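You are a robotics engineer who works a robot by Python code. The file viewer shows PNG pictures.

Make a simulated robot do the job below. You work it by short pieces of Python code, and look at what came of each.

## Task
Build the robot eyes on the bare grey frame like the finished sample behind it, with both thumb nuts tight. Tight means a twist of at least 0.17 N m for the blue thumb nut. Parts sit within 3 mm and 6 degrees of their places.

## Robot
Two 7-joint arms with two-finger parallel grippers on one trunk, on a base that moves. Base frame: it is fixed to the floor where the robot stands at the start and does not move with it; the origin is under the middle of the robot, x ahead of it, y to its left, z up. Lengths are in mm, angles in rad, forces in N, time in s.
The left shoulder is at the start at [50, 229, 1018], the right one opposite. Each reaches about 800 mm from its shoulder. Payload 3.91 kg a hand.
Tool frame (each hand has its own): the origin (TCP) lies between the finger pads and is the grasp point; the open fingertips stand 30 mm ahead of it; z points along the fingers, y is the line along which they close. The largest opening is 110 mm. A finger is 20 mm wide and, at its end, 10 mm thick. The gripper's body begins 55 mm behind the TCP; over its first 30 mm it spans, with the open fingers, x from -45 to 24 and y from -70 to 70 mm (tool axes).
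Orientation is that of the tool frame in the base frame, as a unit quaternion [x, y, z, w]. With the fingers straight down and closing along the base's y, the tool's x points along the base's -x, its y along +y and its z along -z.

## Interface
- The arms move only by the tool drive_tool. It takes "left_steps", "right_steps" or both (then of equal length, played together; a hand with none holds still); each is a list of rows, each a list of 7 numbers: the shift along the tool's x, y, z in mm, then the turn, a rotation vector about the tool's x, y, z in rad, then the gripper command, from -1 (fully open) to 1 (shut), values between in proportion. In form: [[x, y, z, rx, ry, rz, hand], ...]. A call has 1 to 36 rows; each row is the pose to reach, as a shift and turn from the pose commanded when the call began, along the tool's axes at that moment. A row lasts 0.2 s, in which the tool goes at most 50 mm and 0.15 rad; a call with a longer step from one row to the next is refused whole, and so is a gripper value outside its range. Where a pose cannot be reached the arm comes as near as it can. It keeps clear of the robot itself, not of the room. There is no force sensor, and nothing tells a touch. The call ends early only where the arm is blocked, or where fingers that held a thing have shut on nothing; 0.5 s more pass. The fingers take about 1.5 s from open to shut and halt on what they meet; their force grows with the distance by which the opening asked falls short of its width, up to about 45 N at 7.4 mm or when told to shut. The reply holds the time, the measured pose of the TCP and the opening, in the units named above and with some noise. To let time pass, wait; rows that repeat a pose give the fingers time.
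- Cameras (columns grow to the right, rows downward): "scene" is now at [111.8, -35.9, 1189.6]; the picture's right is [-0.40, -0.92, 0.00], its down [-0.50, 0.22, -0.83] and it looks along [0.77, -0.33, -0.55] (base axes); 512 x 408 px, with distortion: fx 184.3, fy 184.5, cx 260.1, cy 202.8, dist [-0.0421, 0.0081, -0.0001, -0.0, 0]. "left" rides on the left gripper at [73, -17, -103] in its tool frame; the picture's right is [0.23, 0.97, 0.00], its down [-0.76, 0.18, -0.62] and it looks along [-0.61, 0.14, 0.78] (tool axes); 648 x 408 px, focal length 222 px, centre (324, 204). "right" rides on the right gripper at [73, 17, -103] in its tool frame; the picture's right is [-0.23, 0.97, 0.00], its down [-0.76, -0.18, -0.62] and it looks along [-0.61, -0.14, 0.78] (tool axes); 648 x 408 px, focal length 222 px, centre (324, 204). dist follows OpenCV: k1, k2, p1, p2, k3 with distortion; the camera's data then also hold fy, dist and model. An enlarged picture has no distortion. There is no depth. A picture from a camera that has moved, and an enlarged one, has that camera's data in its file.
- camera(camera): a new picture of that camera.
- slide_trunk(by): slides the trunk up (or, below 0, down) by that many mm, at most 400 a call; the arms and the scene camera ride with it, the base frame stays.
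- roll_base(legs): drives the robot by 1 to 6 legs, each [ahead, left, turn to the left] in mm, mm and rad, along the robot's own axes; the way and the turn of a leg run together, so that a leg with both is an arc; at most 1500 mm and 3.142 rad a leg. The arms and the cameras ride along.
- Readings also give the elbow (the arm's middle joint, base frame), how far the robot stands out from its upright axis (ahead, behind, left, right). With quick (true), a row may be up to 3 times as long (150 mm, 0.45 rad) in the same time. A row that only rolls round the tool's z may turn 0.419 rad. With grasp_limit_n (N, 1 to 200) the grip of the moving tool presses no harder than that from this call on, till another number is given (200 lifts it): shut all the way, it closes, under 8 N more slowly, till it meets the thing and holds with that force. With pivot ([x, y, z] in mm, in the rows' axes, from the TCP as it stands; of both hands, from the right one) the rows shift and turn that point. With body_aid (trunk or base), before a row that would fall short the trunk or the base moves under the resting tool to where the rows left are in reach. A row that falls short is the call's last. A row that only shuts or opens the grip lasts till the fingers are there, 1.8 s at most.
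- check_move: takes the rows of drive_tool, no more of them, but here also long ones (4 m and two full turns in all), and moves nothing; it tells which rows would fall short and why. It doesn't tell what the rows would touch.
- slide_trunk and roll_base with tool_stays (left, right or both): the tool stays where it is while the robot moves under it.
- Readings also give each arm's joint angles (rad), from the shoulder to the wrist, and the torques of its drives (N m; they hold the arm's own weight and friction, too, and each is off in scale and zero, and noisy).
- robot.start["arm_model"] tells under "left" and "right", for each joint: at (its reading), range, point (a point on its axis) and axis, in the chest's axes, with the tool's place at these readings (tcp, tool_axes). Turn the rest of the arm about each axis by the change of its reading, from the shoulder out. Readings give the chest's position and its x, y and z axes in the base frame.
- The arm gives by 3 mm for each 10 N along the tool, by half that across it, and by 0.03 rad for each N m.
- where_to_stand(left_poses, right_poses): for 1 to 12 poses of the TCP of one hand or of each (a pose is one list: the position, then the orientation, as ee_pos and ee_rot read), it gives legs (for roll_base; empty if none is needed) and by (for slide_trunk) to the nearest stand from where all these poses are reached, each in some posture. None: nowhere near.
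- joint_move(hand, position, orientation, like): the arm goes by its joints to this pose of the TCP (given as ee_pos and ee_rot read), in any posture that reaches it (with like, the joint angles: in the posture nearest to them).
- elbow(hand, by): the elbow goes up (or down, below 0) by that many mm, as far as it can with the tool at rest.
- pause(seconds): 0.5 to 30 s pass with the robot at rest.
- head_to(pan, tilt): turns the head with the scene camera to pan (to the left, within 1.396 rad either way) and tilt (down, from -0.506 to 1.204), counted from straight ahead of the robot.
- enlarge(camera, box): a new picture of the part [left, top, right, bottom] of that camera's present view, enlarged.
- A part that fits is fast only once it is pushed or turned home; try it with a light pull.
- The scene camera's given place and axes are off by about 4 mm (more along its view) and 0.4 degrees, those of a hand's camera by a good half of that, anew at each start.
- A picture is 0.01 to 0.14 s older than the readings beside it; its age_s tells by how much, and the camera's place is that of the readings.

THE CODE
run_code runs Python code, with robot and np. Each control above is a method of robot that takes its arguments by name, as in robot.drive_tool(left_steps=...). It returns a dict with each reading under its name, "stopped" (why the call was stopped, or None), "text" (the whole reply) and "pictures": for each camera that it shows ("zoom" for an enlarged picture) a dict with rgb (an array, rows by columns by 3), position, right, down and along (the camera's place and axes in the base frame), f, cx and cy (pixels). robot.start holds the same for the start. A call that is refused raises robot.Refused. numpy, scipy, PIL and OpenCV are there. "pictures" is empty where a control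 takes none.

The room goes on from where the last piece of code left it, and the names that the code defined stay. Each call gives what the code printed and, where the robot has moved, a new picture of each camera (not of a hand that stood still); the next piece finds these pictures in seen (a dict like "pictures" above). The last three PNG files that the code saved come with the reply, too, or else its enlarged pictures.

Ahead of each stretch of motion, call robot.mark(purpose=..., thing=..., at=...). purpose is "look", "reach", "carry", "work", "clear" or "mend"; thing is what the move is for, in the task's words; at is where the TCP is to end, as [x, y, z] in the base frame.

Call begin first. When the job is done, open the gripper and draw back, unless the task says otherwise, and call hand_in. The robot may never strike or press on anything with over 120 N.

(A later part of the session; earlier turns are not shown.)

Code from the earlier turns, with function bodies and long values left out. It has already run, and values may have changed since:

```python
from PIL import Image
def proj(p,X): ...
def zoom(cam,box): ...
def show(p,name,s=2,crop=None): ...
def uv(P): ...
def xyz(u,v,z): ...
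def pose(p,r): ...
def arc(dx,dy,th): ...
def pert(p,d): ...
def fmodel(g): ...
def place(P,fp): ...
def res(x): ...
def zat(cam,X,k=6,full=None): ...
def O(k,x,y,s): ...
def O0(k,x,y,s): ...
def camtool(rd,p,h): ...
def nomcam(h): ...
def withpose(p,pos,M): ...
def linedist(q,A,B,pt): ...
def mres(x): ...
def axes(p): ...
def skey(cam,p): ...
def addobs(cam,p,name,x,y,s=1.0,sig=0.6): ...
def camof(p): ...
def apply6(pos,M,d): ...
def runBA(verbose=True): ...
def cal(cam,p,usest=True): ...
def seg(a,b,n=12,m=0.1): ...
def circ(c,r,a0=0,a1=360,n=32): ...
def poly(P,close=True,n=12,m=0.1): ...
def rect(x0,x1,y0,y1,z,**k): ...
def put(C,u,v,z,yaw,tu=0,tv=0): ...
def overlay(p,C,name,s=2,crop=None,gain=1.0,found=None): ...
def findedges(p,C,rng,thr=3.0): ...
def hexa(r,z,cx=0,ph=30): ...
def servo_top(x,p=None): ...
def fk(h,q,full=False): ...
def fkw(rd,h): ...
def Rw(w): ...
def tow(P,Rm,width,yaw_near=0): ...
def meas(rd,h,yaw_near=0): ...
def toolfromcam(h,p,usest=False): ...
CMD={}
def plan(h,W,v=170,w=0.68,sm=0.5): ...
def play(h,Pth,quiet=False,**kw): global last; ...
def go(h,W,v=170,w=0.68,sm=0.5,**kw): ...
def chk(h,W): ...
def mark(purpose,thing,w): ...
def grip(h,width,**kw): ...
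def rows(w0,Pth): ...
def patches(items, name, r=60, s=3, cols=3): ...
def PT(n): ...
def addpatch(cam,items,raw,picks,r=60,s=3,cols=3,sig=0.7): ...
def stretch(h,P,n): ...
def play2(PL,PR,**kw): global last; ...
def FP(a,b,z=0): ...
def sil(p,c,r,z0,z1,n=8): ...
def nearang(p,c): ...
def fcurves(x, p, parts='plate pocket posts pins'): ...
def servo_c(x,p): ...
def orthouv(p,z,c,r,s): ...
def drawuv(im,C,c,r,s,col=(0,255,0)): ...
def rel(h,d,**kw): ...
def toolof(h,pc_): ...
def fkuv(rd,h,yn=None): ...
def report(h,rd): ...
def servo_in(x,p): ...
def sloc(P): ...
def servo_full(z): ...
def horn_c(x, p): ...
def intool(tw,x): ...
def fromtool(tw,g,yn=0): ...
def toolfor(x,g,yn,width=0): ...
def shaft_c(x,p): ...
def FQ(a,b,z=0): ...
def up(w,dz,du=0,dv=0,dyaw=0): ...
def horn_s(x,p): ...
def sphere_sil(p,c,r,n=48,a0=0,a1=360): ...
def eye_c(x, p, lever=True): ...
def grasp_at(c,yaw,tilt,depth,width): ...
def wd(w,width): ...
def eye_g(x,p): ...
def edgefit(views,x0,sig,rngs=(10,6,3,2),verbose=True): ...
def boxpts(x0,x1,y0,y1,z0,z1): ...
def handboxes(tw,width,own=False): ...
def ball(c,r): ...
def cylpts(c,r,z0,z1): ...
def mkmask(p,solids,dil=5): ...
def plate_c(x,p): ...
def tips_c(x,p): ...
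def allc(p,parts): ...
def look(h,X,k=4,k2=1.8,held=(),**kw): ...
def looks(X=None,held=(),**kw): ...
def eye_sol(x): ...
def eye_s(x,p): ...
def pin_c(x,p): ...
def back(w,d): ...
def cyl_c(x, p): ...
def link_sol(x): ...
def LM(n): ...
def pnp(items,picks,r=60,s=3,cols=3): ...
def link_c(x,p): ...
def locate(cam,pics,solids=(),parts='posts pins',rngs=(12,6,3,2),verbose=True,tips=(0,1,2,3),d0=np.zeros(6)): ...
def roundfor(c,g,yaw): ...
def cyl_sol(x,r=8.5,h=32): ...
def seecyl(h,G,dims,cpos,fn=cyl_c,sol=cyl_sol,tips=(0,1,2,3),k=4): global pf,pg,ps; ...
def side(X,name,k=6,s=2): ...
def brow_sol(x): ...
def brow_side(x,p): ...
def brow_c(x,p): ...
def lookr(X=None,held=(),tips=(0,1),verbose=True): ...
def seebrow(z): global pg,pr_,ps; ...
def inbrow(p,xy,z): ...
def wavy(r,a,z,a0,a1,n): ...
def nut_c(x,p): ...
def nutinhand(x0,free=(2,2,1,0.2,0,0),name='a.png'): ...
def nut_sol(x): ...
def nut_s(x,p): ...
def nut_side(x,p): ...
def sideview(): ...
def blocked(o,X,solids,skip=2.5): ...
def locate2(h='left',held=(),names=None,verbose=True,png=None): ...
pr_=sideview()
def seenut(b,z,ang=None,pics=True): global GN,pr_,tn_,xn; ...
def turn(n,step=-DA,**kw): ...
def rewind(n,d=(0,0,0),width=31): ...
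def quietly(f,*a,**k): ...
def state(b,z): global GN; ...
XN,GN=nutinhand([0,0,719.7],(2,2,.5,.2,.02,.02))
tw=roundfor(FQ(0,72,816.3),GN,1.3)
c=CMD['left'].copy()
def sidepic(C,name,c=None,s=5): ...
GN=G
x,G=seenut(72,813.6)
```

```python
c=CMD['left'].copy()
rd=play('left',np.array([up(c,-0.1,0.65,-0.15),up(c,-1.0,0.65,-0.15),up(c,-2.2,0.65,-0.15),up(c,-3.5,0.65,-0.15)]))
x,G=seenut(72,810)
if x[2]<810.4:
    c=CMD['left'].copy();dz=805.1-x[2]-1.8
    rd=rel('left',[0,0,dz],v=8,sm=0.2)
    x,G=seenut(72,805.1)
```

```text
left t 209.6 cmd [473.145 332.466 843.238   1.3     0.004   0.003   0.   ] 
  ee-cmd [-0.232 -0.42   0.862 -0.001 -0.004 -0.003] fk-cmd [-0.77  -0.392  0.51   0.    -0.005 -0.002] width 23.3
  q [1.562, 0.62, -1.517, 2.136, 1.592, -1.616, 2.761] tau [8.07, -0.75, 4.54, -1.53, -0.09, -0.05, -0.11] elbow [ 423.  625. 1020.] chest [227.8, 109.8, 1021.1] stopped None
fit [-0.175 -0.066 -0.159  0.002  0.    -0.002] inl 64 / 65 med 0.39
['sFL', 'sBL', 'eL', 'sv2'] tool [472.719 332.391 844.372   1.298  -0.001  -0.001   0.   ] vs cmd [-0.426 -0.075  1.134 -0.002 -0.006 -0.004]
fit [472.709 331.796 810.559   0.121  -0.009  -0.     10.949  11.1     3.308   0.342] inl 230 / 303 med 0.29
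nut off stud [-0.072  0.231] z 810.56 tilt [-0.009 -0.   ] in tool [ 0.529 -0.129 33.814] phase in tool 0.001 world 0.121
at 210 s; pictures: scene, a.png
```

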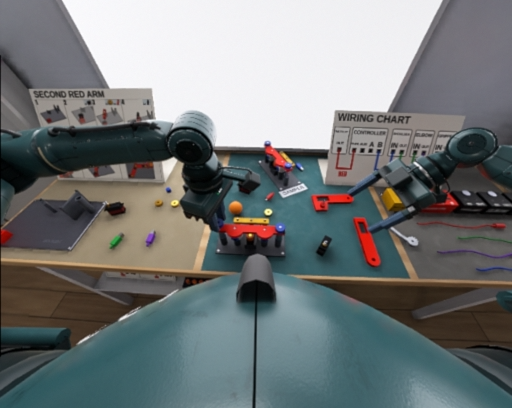

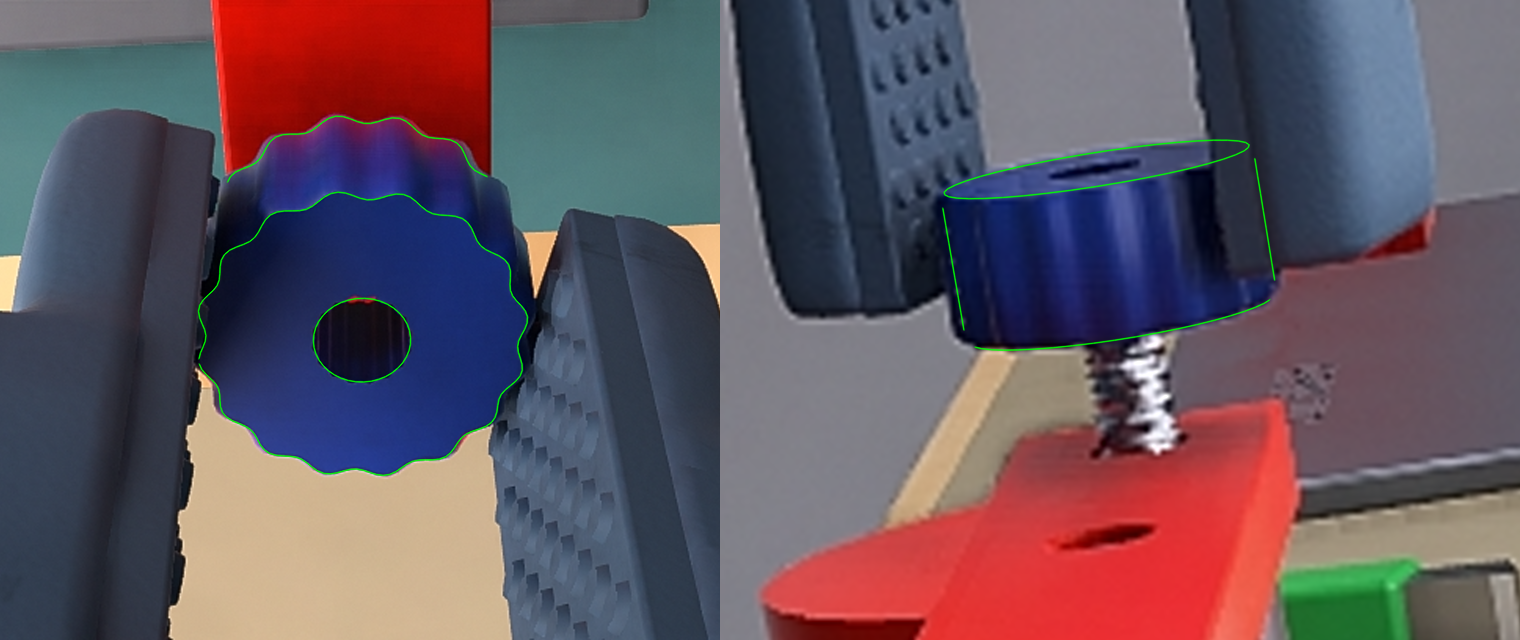

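```python
w=CMD['left'].copy();w[2]-=7.2
mark('carry','second blue thumb nut',w)
rel('left',[0,0,-7.2],v=8,sm=0.2)
x,G=seenut(72,805.1)
print(last['left_joint torques'],last['left_ee_pos'])
```

```text
left t 210.9 cmd [473.145 332.466 836.038   1.3     0.004   0.003   0.   ] 
  ee-cmd [-0.62  -0.56   3.762 -0.001 -0.008 -0.006] fk-cmd [-0.648 -0.853  2.951 -0.002 -0.006 -0.005] width 23.3
  q [1.552, 0.621, -1.524, 2.138, 1.576, -1.607, 2.759] tau [6.67, 0.08, 3.19, -1.81, -0.12, -0.65, -0.13] elbow [ 419.  628. 1017.] chest [227.6, 109.7, 1021.2] stopped None
fit [-0.301 -0.303 -0.8    0.001 -0.001 -0.   ] inl 64 / 65 med 0.31
['sFL', 'sBL', 'eL', 'sv2'] tool [472.816 332.167 839.396   1.297  -0.004  -0.003   0.   ] vs cmd [-0.329 -0.3    3.358 -0.003 -0.008 -0.006]
fit [472.782 331.241 805.211   0.131  -0.005  -0.003  10.949  11.1     3.308   0.342] inl 237 / 308 med 0.27
nut off stud [ 0.002 -0.324] z 805.21 tilt [-0.005 -0.003] in tool [ 0.766 -0.11  34.189] phase in tool 0.012 world 0.131
[6.67, 0.08, 3.19, -1.81, -0.12, -0.65, -0.13] [577.3, 12.9, 839.8]
at 211 s; pictures: scene, left, a.png
```

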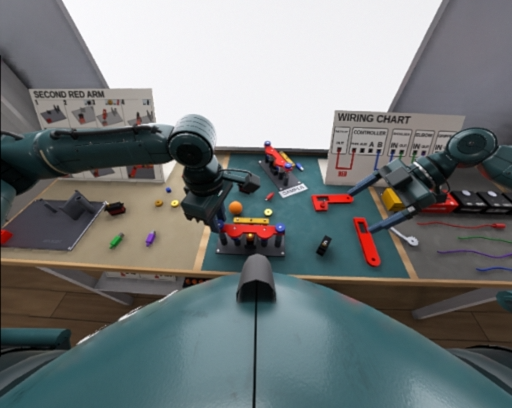

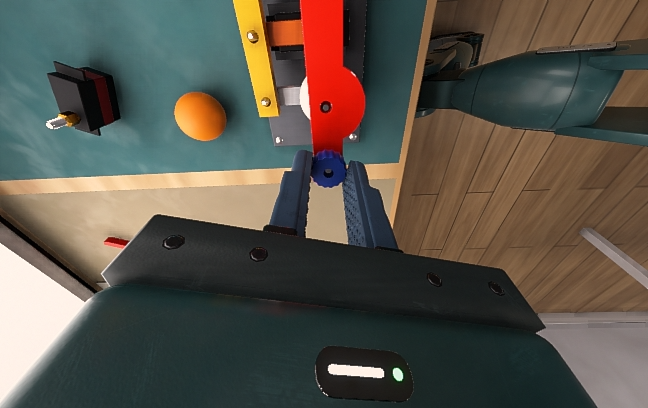

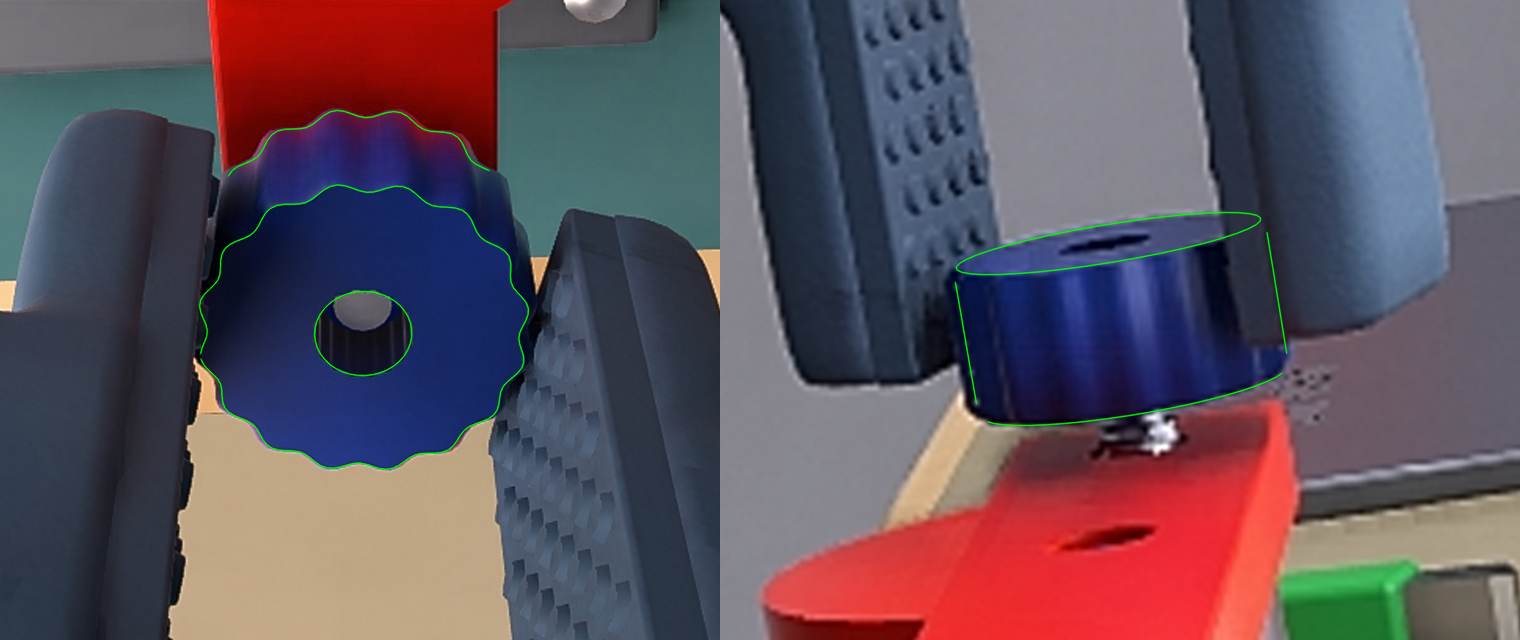

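```python
GN=(G[0],GN[1])
mark('work','second blue thumb nut',CMD['left'])
turn(14)
x,ph=state(72,804.3)
```

```text
left t 214.1 cmd [473.145 332.466 836.038  -4.198   0.005  -0.001   0.   ] 
  ee-cmd [-0.009 -0.753  1.262  0.003 -0.003  0.004] fk-cmd [-0.773 -0.95   2.705  0.004 -0.003  0.004] width 23.3
  q [1.539, 0.618, -1.518, 2.135, 1.571, -1.614, -2.733] tau [7.39, 0.78, 3.33, -2.24, -0.41, -1.04, -0.19] elbow [ 419.  627. 1015.] chest [227.9, 109.7, 1023.1] stopped None
yaw -4.198 lag 0.0041 tau7 -0.19 z 804.42 phase 0.062 world 0.187 in tool [ 0.421 -0.133 33.59 ] w 23.3
at 214 s; pictures: scene, left, a.png
```

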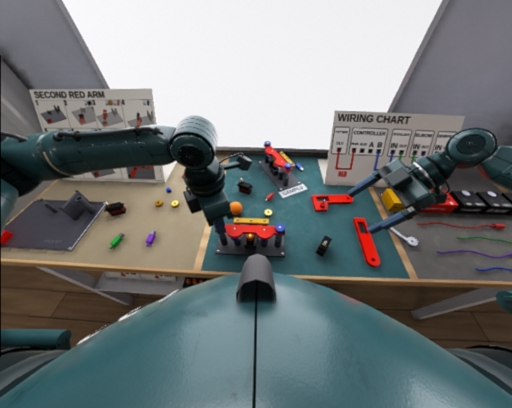

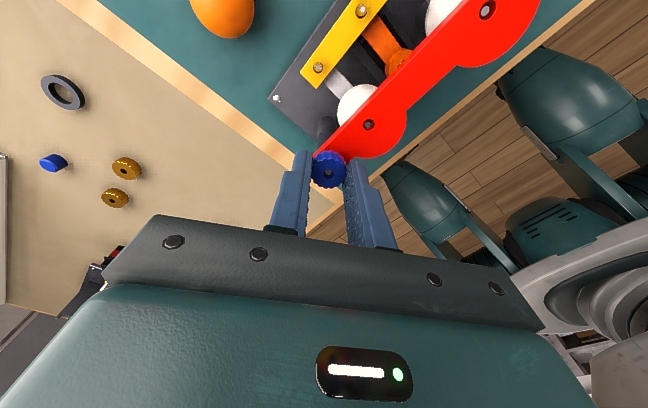

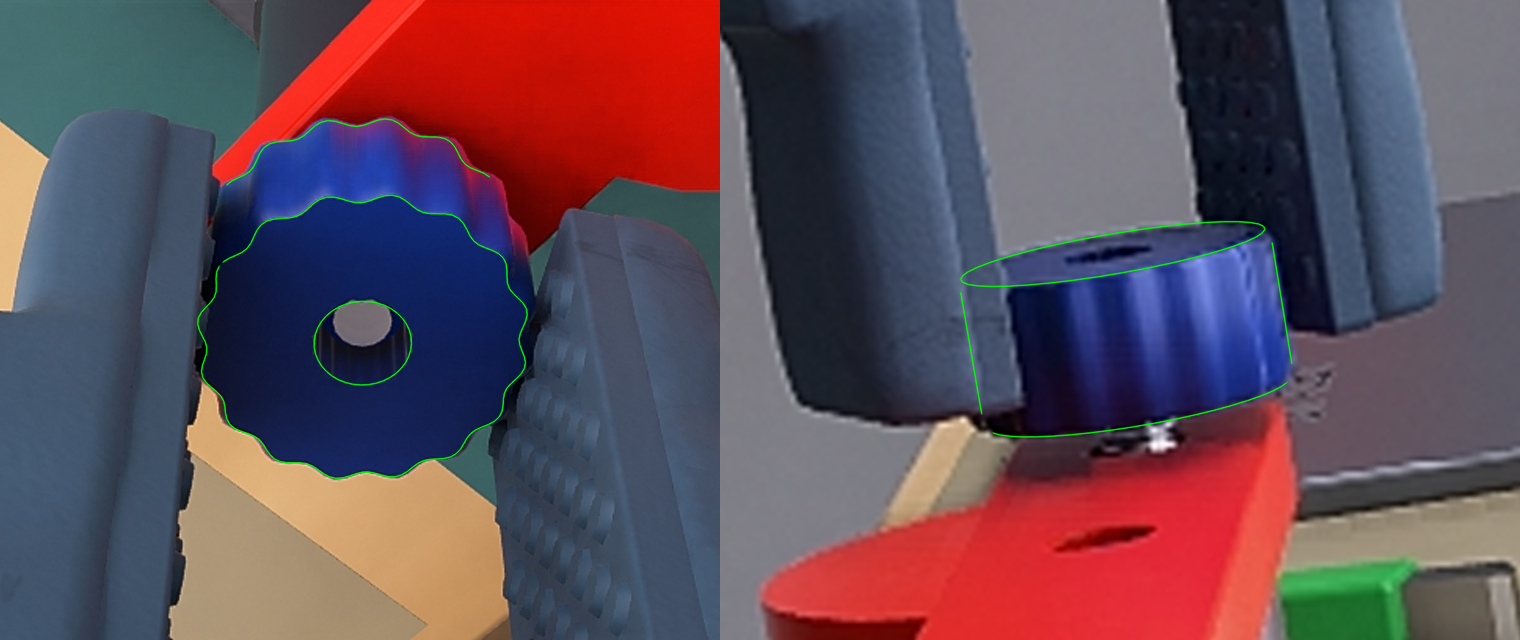

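```python
w=CMD['left'].copy();w[2]=834.4
mark('work','second blue thumb nut',w)
rewind(13,d=(0,0,834.4-CMD['left'][2]))
rd=grip('left',0,quiet=True);print('width',rd['left_grip_width'])
assert 20.5<rd['left_grip_width']<24
turn(13)
x,ph=state(72,803.6)
```

```text
left t 217.8 cmd [473.145 332.466 834.4     0.907   0.003   0.005  31.   ] 
  ee-cmd [ 0.297 -1.39  -0.1    0.008 -0.002 -0.001] fk-cmd [-0.444 -1.21   0.305  0.007 -0.002  0.001] width 31.1
  q [1.56, 0.616, -1.538, 2.131, 1.581, -1.602, 2.374] tau [8.7, -1.23, 4.66, -1.8, 0.03, -0.09, -0.14] elbow [ 417.  627. 1016.] chest [227.4, 109.7, 1018.6] stopped None
width 22.0
left t 221.8 cmd [473.145 332.466 834.4    -4.198   0.005  -0.001   0.   ] 
  ee-cmd [-1.397 -0.478 -1.     0.     0.003  0.001] fk-cmd [-2.144 -0.273 -0.574 -0.002  0.002  0.001] width 21.6
  q [1.55, 0.614, -1.524, 2.135, 1.578, -1.616, -2.735] tau [9.13, 0.55, 5.32, -2.01, -0.34, -0.51, -0.21] elbow [ 419.  625. 1013.] chest [227.7, 110.8, 1016.7] stopped None
yaw -4.198 lag -0.0023 tau7 -0.21 z 803.54 phase 0.025 world 0.145 in tool [ 0.757 -0.168 30.308] w 21.6
at 222 s; pictures: scene, left, a.png
```

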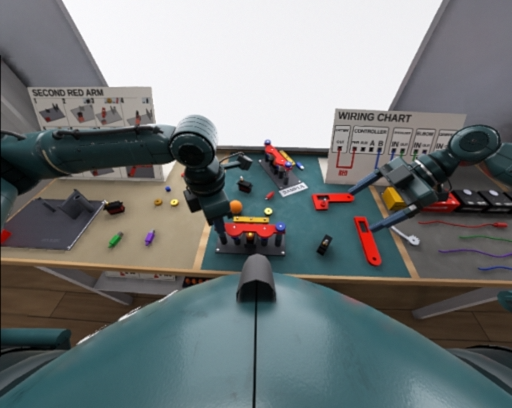

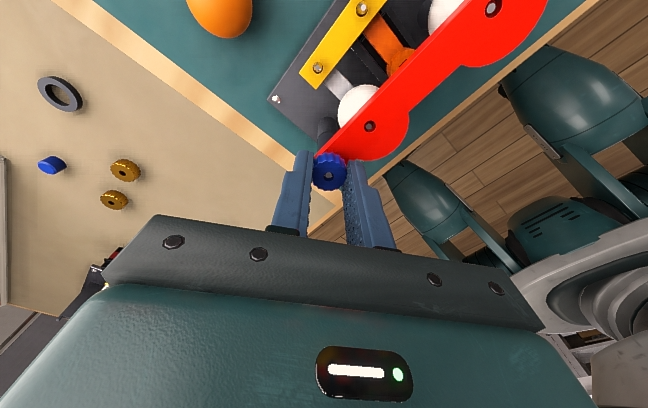

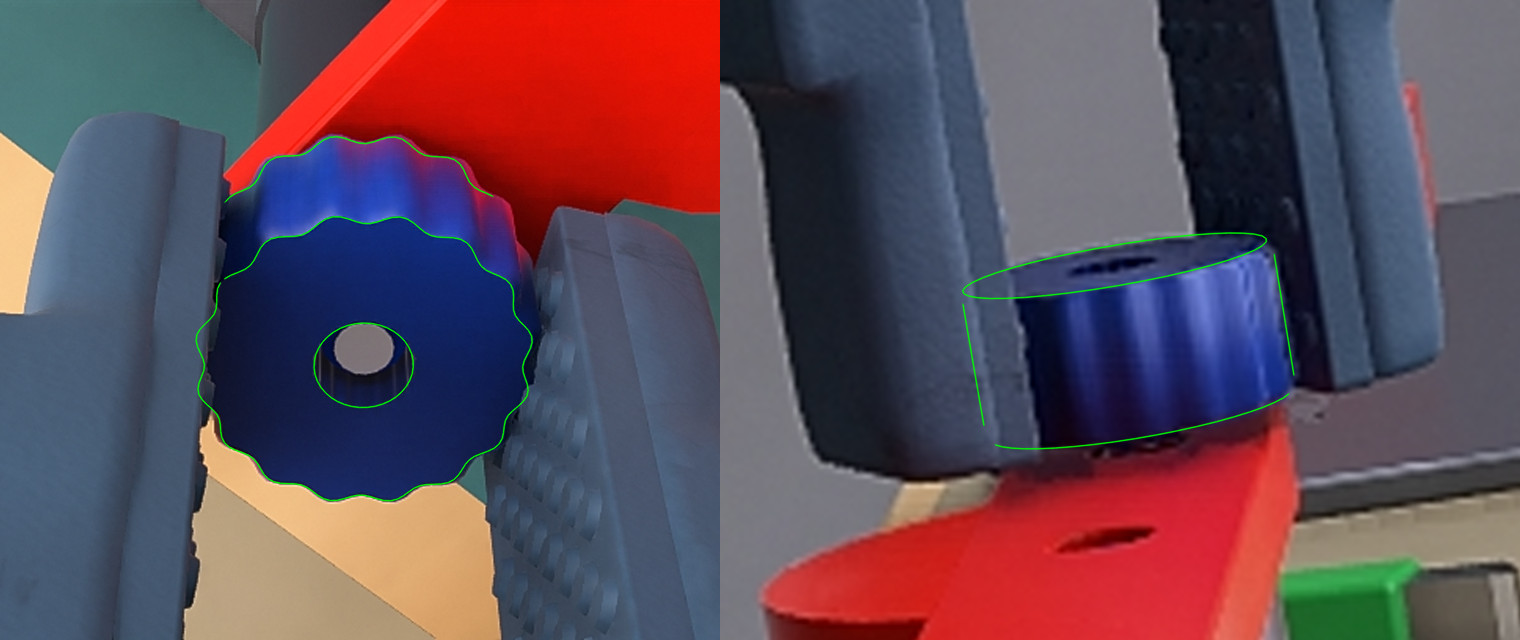

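```python
w=CMD['left'].copy();w[2]=835.6
mark('work','second blue thumb nut',w)
rewind(14,d=(0,0,1.2))
rd=grip('left',0,quiet=True);print('width',rd['left_grip_width'])
assert 20.5<rd['left_grip_width']<24
turn(14)
x,ph=state(72,802.7)
```

```text
left t 226.0 cmd [473.145 332.466 835.6     1.3     0.004   0.003  31.   ] 
  ee-cmd [-0.01  -0.392 -0.4    0.005 -0.005  0.001] fk-cmd [-0.324 -0.282  0.052  0.006 -0.005  0.   ] width 30.6
  q [1.559, 0.62, -1.529, 2.133, 1.585, -1.606, 2.763] tau [8.2, -0.69, 4.93, -1.62, 0.13, -0.03, -0.12] elbow [ 419.  630. 1016.] chest [227.8, 109.9, 1017.3] stopped None
width 21.9
left t 230.4 cmd [473.145 332.466 835.6    -4.198   0.005  -0.001   0.   ] 
  ee-cmd [-0.869 -0.727 -0.5   -0.005  0.007  0.003] fk-cmd [-1.537 -0.743 -1.121 -0.003  0.003  0.004] width 21.9
  q [1.546, 0.614, -1.518, 2.133, 1.58, -1.621, -2.738] tau [9.78, -0.17, 5.97, -1.84, -0.45, -0.03, -0.28] elbow [ 418.  627. 1012.] chest [227.8, 110.0, 1016.9] stopped None
yaw -4.198 lag -0.0033 tau7 -0.28 z 802.72 phase 0.008 world 0.126 in tool [ 0.987 -0.194 32.214] w 21.9
at 230 s; pictures: scene, a.png
```

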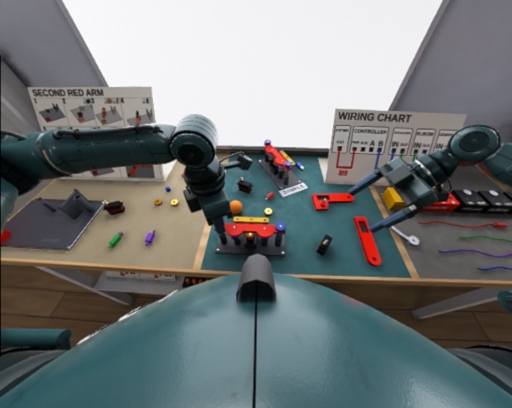

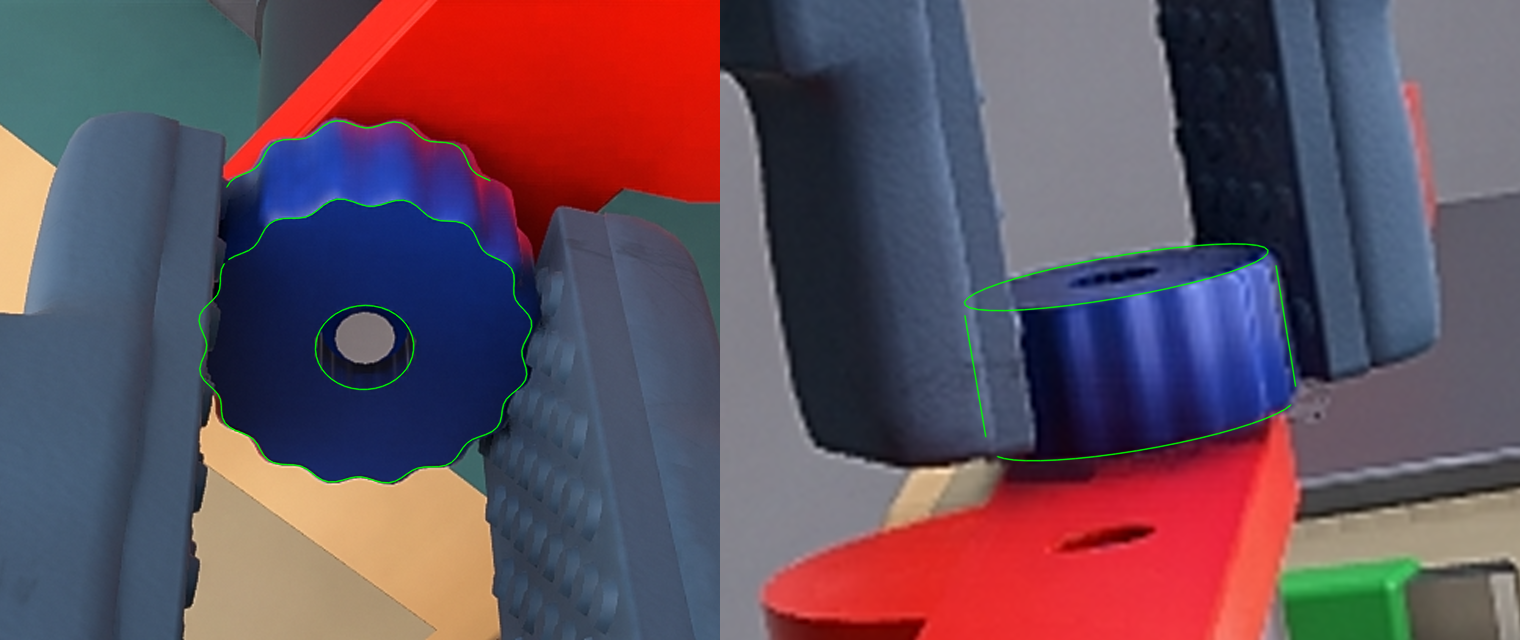

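```python
mark('work','second blue thumb nut',CMD['left'])
rewind(14)
rd=grip('left',0,quiet=True);print('width',rd['left_grip_width'])
assert 20.5<rd['left_grip_width']<24
turn(14)
x,ph=state(72,801.85)
```

```text
left t 234.3 cmd [473.145 332.466 835.6     1.3     0.004   0.003  31.   ] 
  ee-cmd [-0.177 -0.143  0.     0.003  0.    -0.003] fk-cmd [ 0.008 -0.119  1.043  0.001  0.001 -0.005] width 30.7
  q [1.569, 0.618, -1.541, 2.136, 1.581, -1.6, 2.763] tau [8.64, -0.32, 4.92, -1.81, 0.07, -0.05, -0.13] elbow [ 422.  626. 1016.] chest [228.0, 110.0, 1018.7] stopped None
width 21.7
left t 238.7 cmd [473.145 332.466 835.6    -4.198   0.005  -0.001   0.   ] 
  ee-cmd [-1.203 -0.228  0.1    0.003  0.004  0.002] fk-cmd [-1.288 -1.019 -0.323  0.002  0.003  0.003] width 21.7
  q [1.543, 0.616, -1.51, 2.135, 1.581, -1.628, -2.733] tau [9.58, -0.61, 5.88, -1.7, -0.36, 0.09, -0.19] elbow [ 420.  628. 1010.] chest [227.7, 108.9, 1016.3] stopped None
yaw -4.198 lag 0.0018 tau7 -0.19 z 801.89 phase 0.010 world 0.132 in tool [ 1.664 -0.269 33.314] w 21.7
at 239 s; pictures: scene, a.png
```

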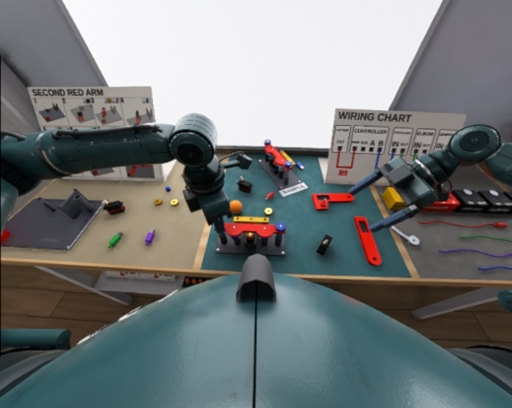

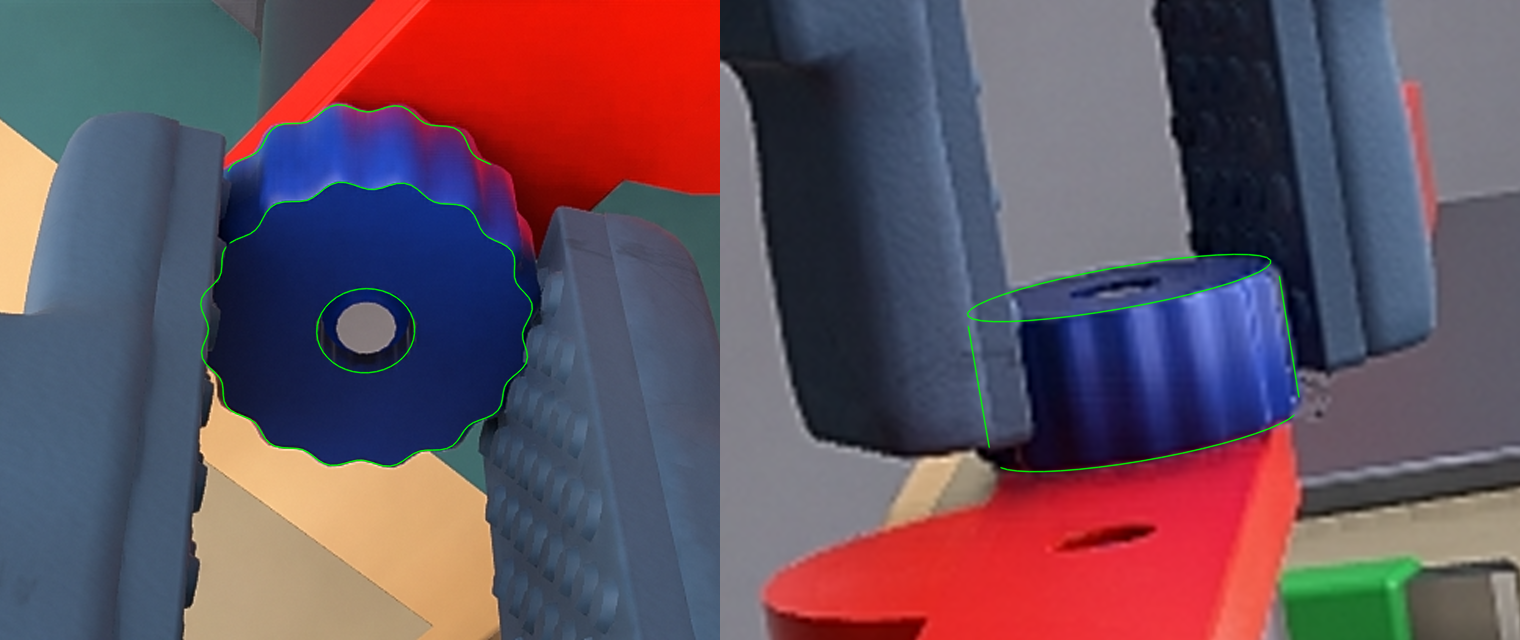

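```python
w=CMD['left'].copy();w[2]=835.0
mark('work','second blue thumb nut',w)
rewind(14,d=(0,0,-0.6))
rd=grip('left',0,quiet=True);print('width',rd['left_grip_width'])
assert 20.5<rd['left_grip_width']<24
turn(9)
x,ph=state(72,801.3)
```

```text
left t 242.5 cmd [473.145 332.466 835.      1.3     0.004   0.003  31.   ] 
  ee-cmd [-0.204 -0.642  0.     0.008 -0.001 -0.   ] fk-cmd [-0.787  0.275  0.835  0.007 -0.     0.   ] width 31.0
  q [1.548, 0.618, -1.522, 2.135, 1.576, -1.616, 2.768] tau [7.67, 0.05, 4.85, -1.55, 0.01, -0.16, -0.1] elbow [ 418.  628. 1015.] chest [228.0, 110.1, 1018.8] stopped None
width 21.7
left t 246.1 cmd [473.145 332.466 835.     -2.234  -0.003  -0.005   0.   ] 
  ee-cmd [-2.031 -2.227 -1.1    0.002  0.004  0.002] fk-cmd [-1.728 -1.764  0.77   0.003  0.008  0.002] width 21.7
  q [1.548, 0.616, -1.522, 2.135, 1.58, -1.609, -0.768] tau [9.65, 0.82, 5.62, -2.05, -0.31, -1.3, -0.29] elbow [ 418.  628. 1015.] chest [227.9, 110.1, 1018.7] stopped None
yaw -2.234 lag 0.0032 tau7 -0.29 z 801.24 phase 0.026 world 0.150 in tool [ 1.26   0.038 33.557] w 21.7
at 246 s; pictures: scene, left, a.png
```

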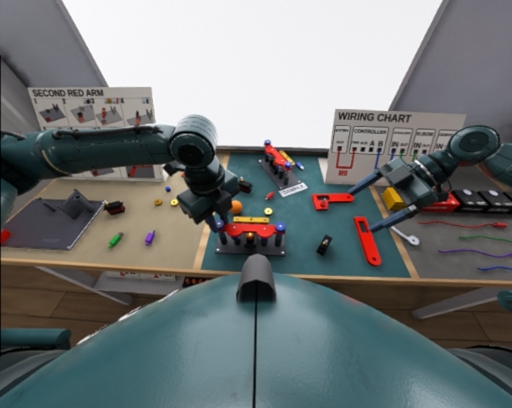

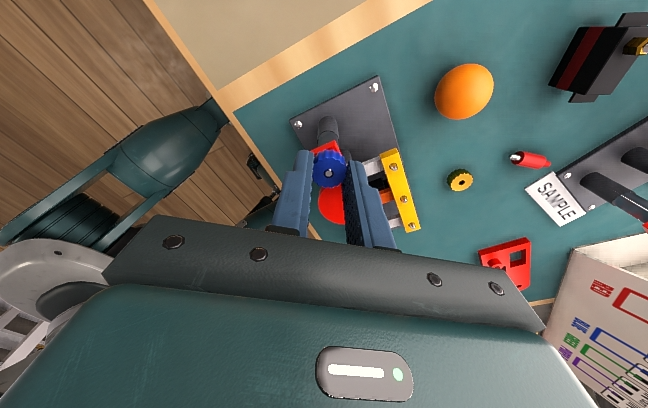

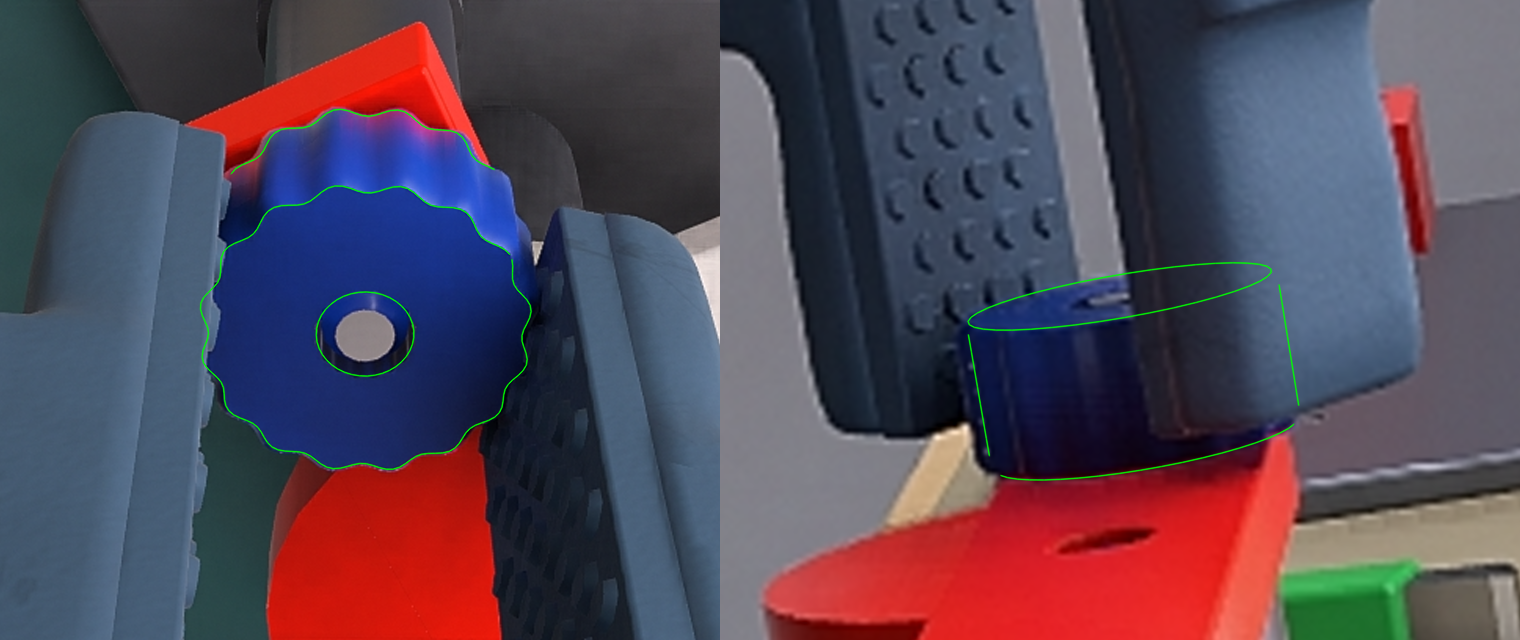

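```python
mark('work','second blue thumb nut',CMD['left'])
for i in range(4):
    turn(1,-0.25,quiet=True)
    x,ph=state(72,801.2)
    if (0.07<ph<0.35) or last['left_grip_width']>22.3 or last['left_joint torques'][6]<-0.42: break
print(last['left_joint angles'])
```

```text
yaw -2.484 lag 0.0085 tau7 -0.41 z 801.34 phase 0.090 world 0.359 in tool [ 0.315  0.009 33.878] w 22.0
[1.543, 0.62, -1.515, 2.138, 1.574, -1.613, -1.014]
at 247 s; pictures: scene, left, a.png
```

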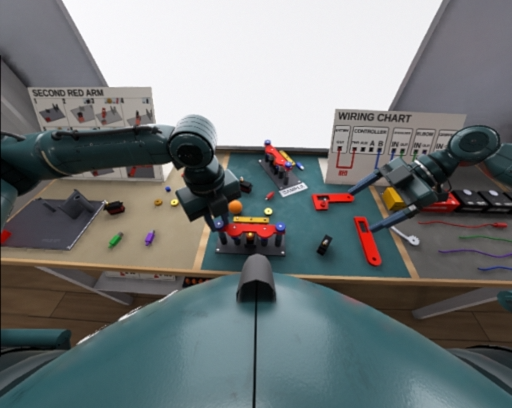

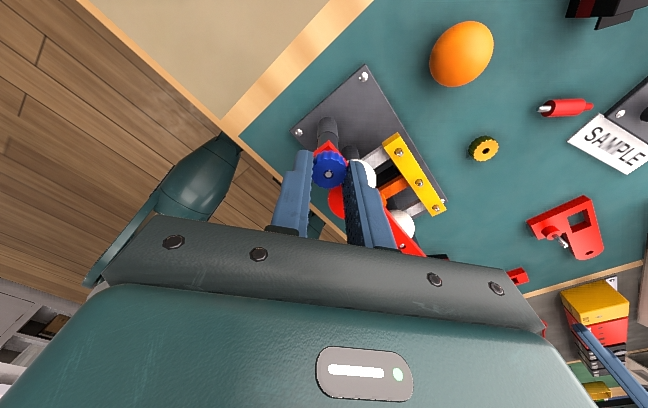

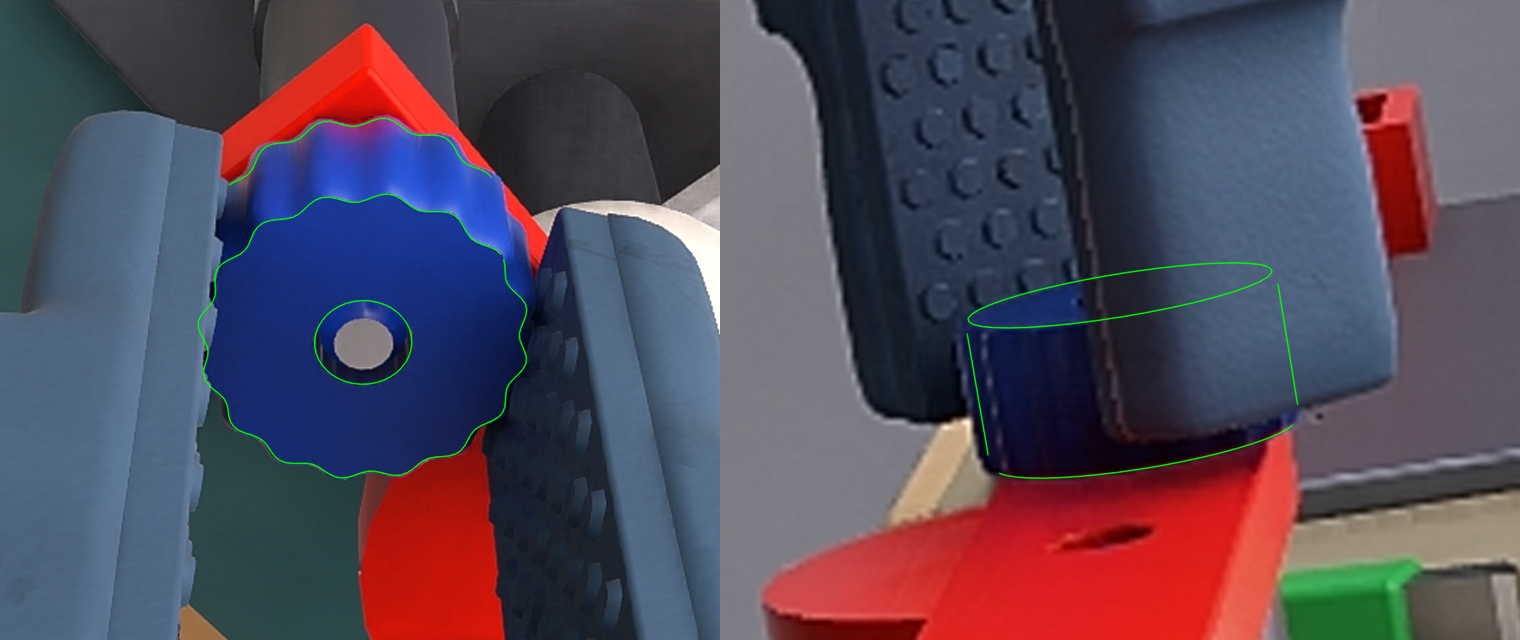

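```python
mark('work','second blue thumb nut',CMD['left'])
turn(1,-0.12,quiet=True,grasp_limit_n=28)
x,ph=state(72,801.2)
T=[]
for i in range(12):
    r=robot.camera(camera='left')
    if 'left_joint torques' in r: T.append(r['left_joint torques'][6])
print(T,np.mean(T) if T else None)
```

```text
yaw -2.604 lag 0.0075 tau7 -0.42 z 801.36 phase 0.106 world 0.255 in tool [ 0.24  -0.001 33.872] w 22.2
[] None
at 247 s; pictures: scene, left, a.png
```

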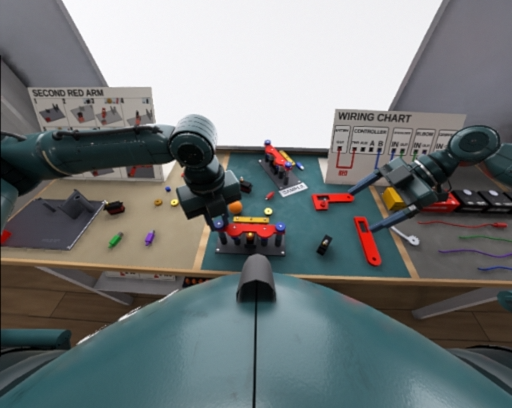

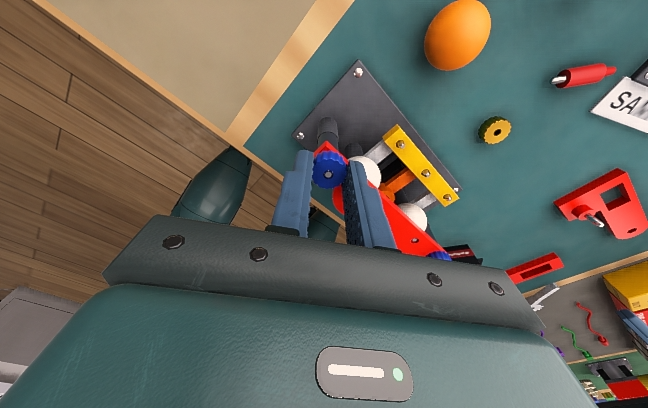

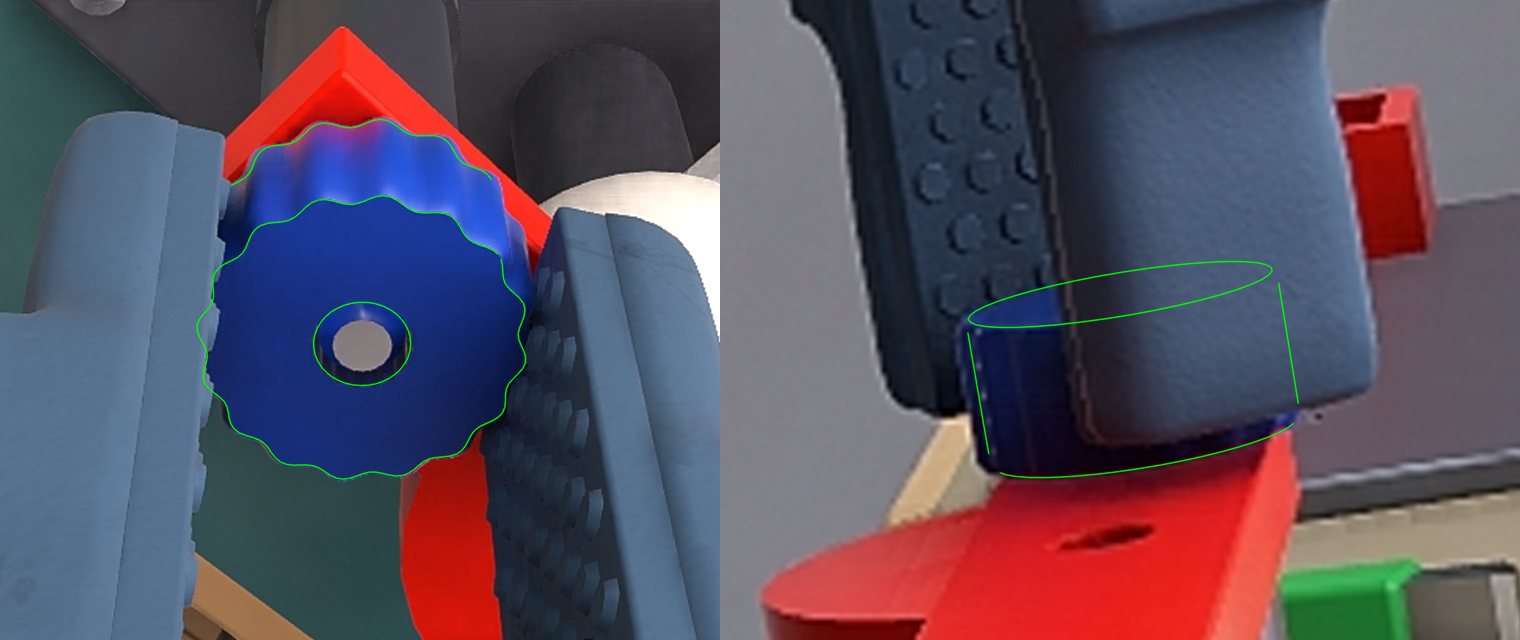

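```python
turn(1,-0.12,quiet=True,grasp_limit_n=28)
x,ph=state(72,801.2)
```

```text
yaw -2.724 lag 0.0117 tau7 -0.52 z 801.42 phase 0.170 world 0.205 in tool [-0.363 -0.023 33.821] w 22.5
at 248 s; pictures: scene, left, a.png
```

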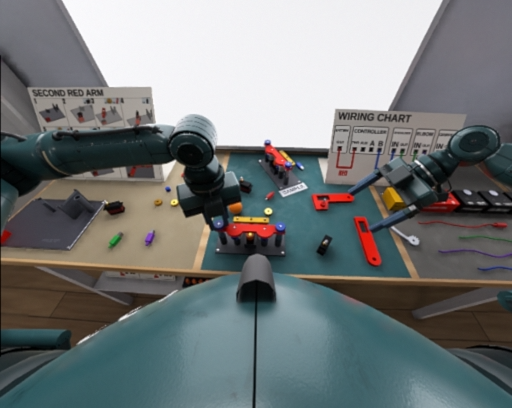

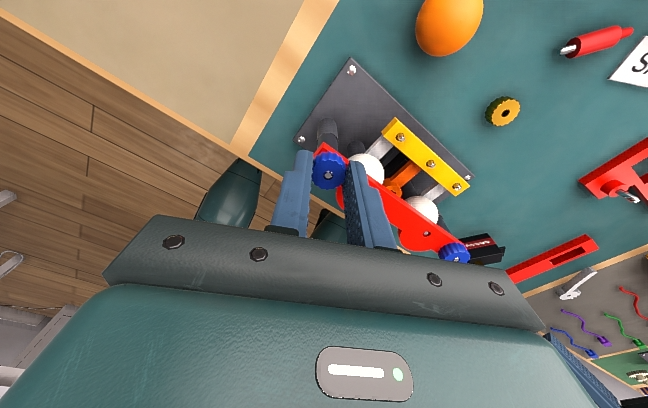

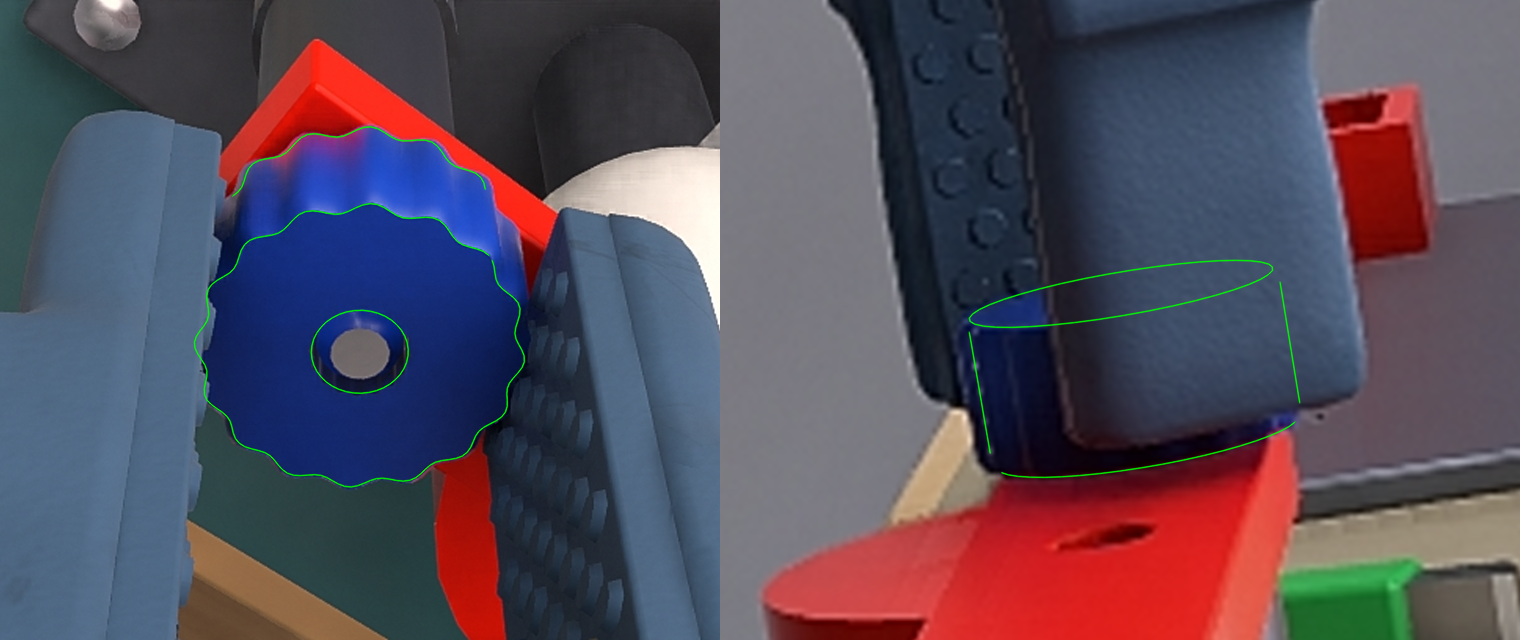

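```python
c=CMD['left'].copy()
w1=c.copy();w1[2]+=35;w1[6]=45
w2=c.copy();w2[0]-=10;w2[1]+=70;w2[2]+=105;w2[6]=100
print(chk('left',[w1,w2]))
mark('clear','second blue thumb nut',w2)
rd=grip('left',36,quiet=True);assert rd['left_grip_width']>30
go('left',[w1,w2],v=110)
ps=looks(xyz(478,260,790),tips=()); show(ps,'b.png',1.5); side(xyz(480,260,800),'c.png')
```

```text
2 every row is in reach
None
left t 250.8 cmd [463.145 402.466 940.     -2.724  -0.     -0.005 100.   ] 
  ee-cmd [-0.107 -0.132  2.2    0.002  0.004  0.004] fk-cmd [-0.373  0.657  1.945  0.002  0.005  0.002] width 100.7
  q [1.731, 0.836, -1.333, 2.157, 1.869, -1.806, -1.408] tau [7.15, -1.57, 4.2, -2.42, -0.02, -0.04, -0.17] elbow [ 373.  680. 1056.] chest [227.8, 110.7, 1017.1] stopped None
fit [ 0.139 -0.21  -0.544  0.    -0.     0.001] inl 110 / 114 med 0.24
at 251 s; pictures: scene, left, b.png, c.png
```

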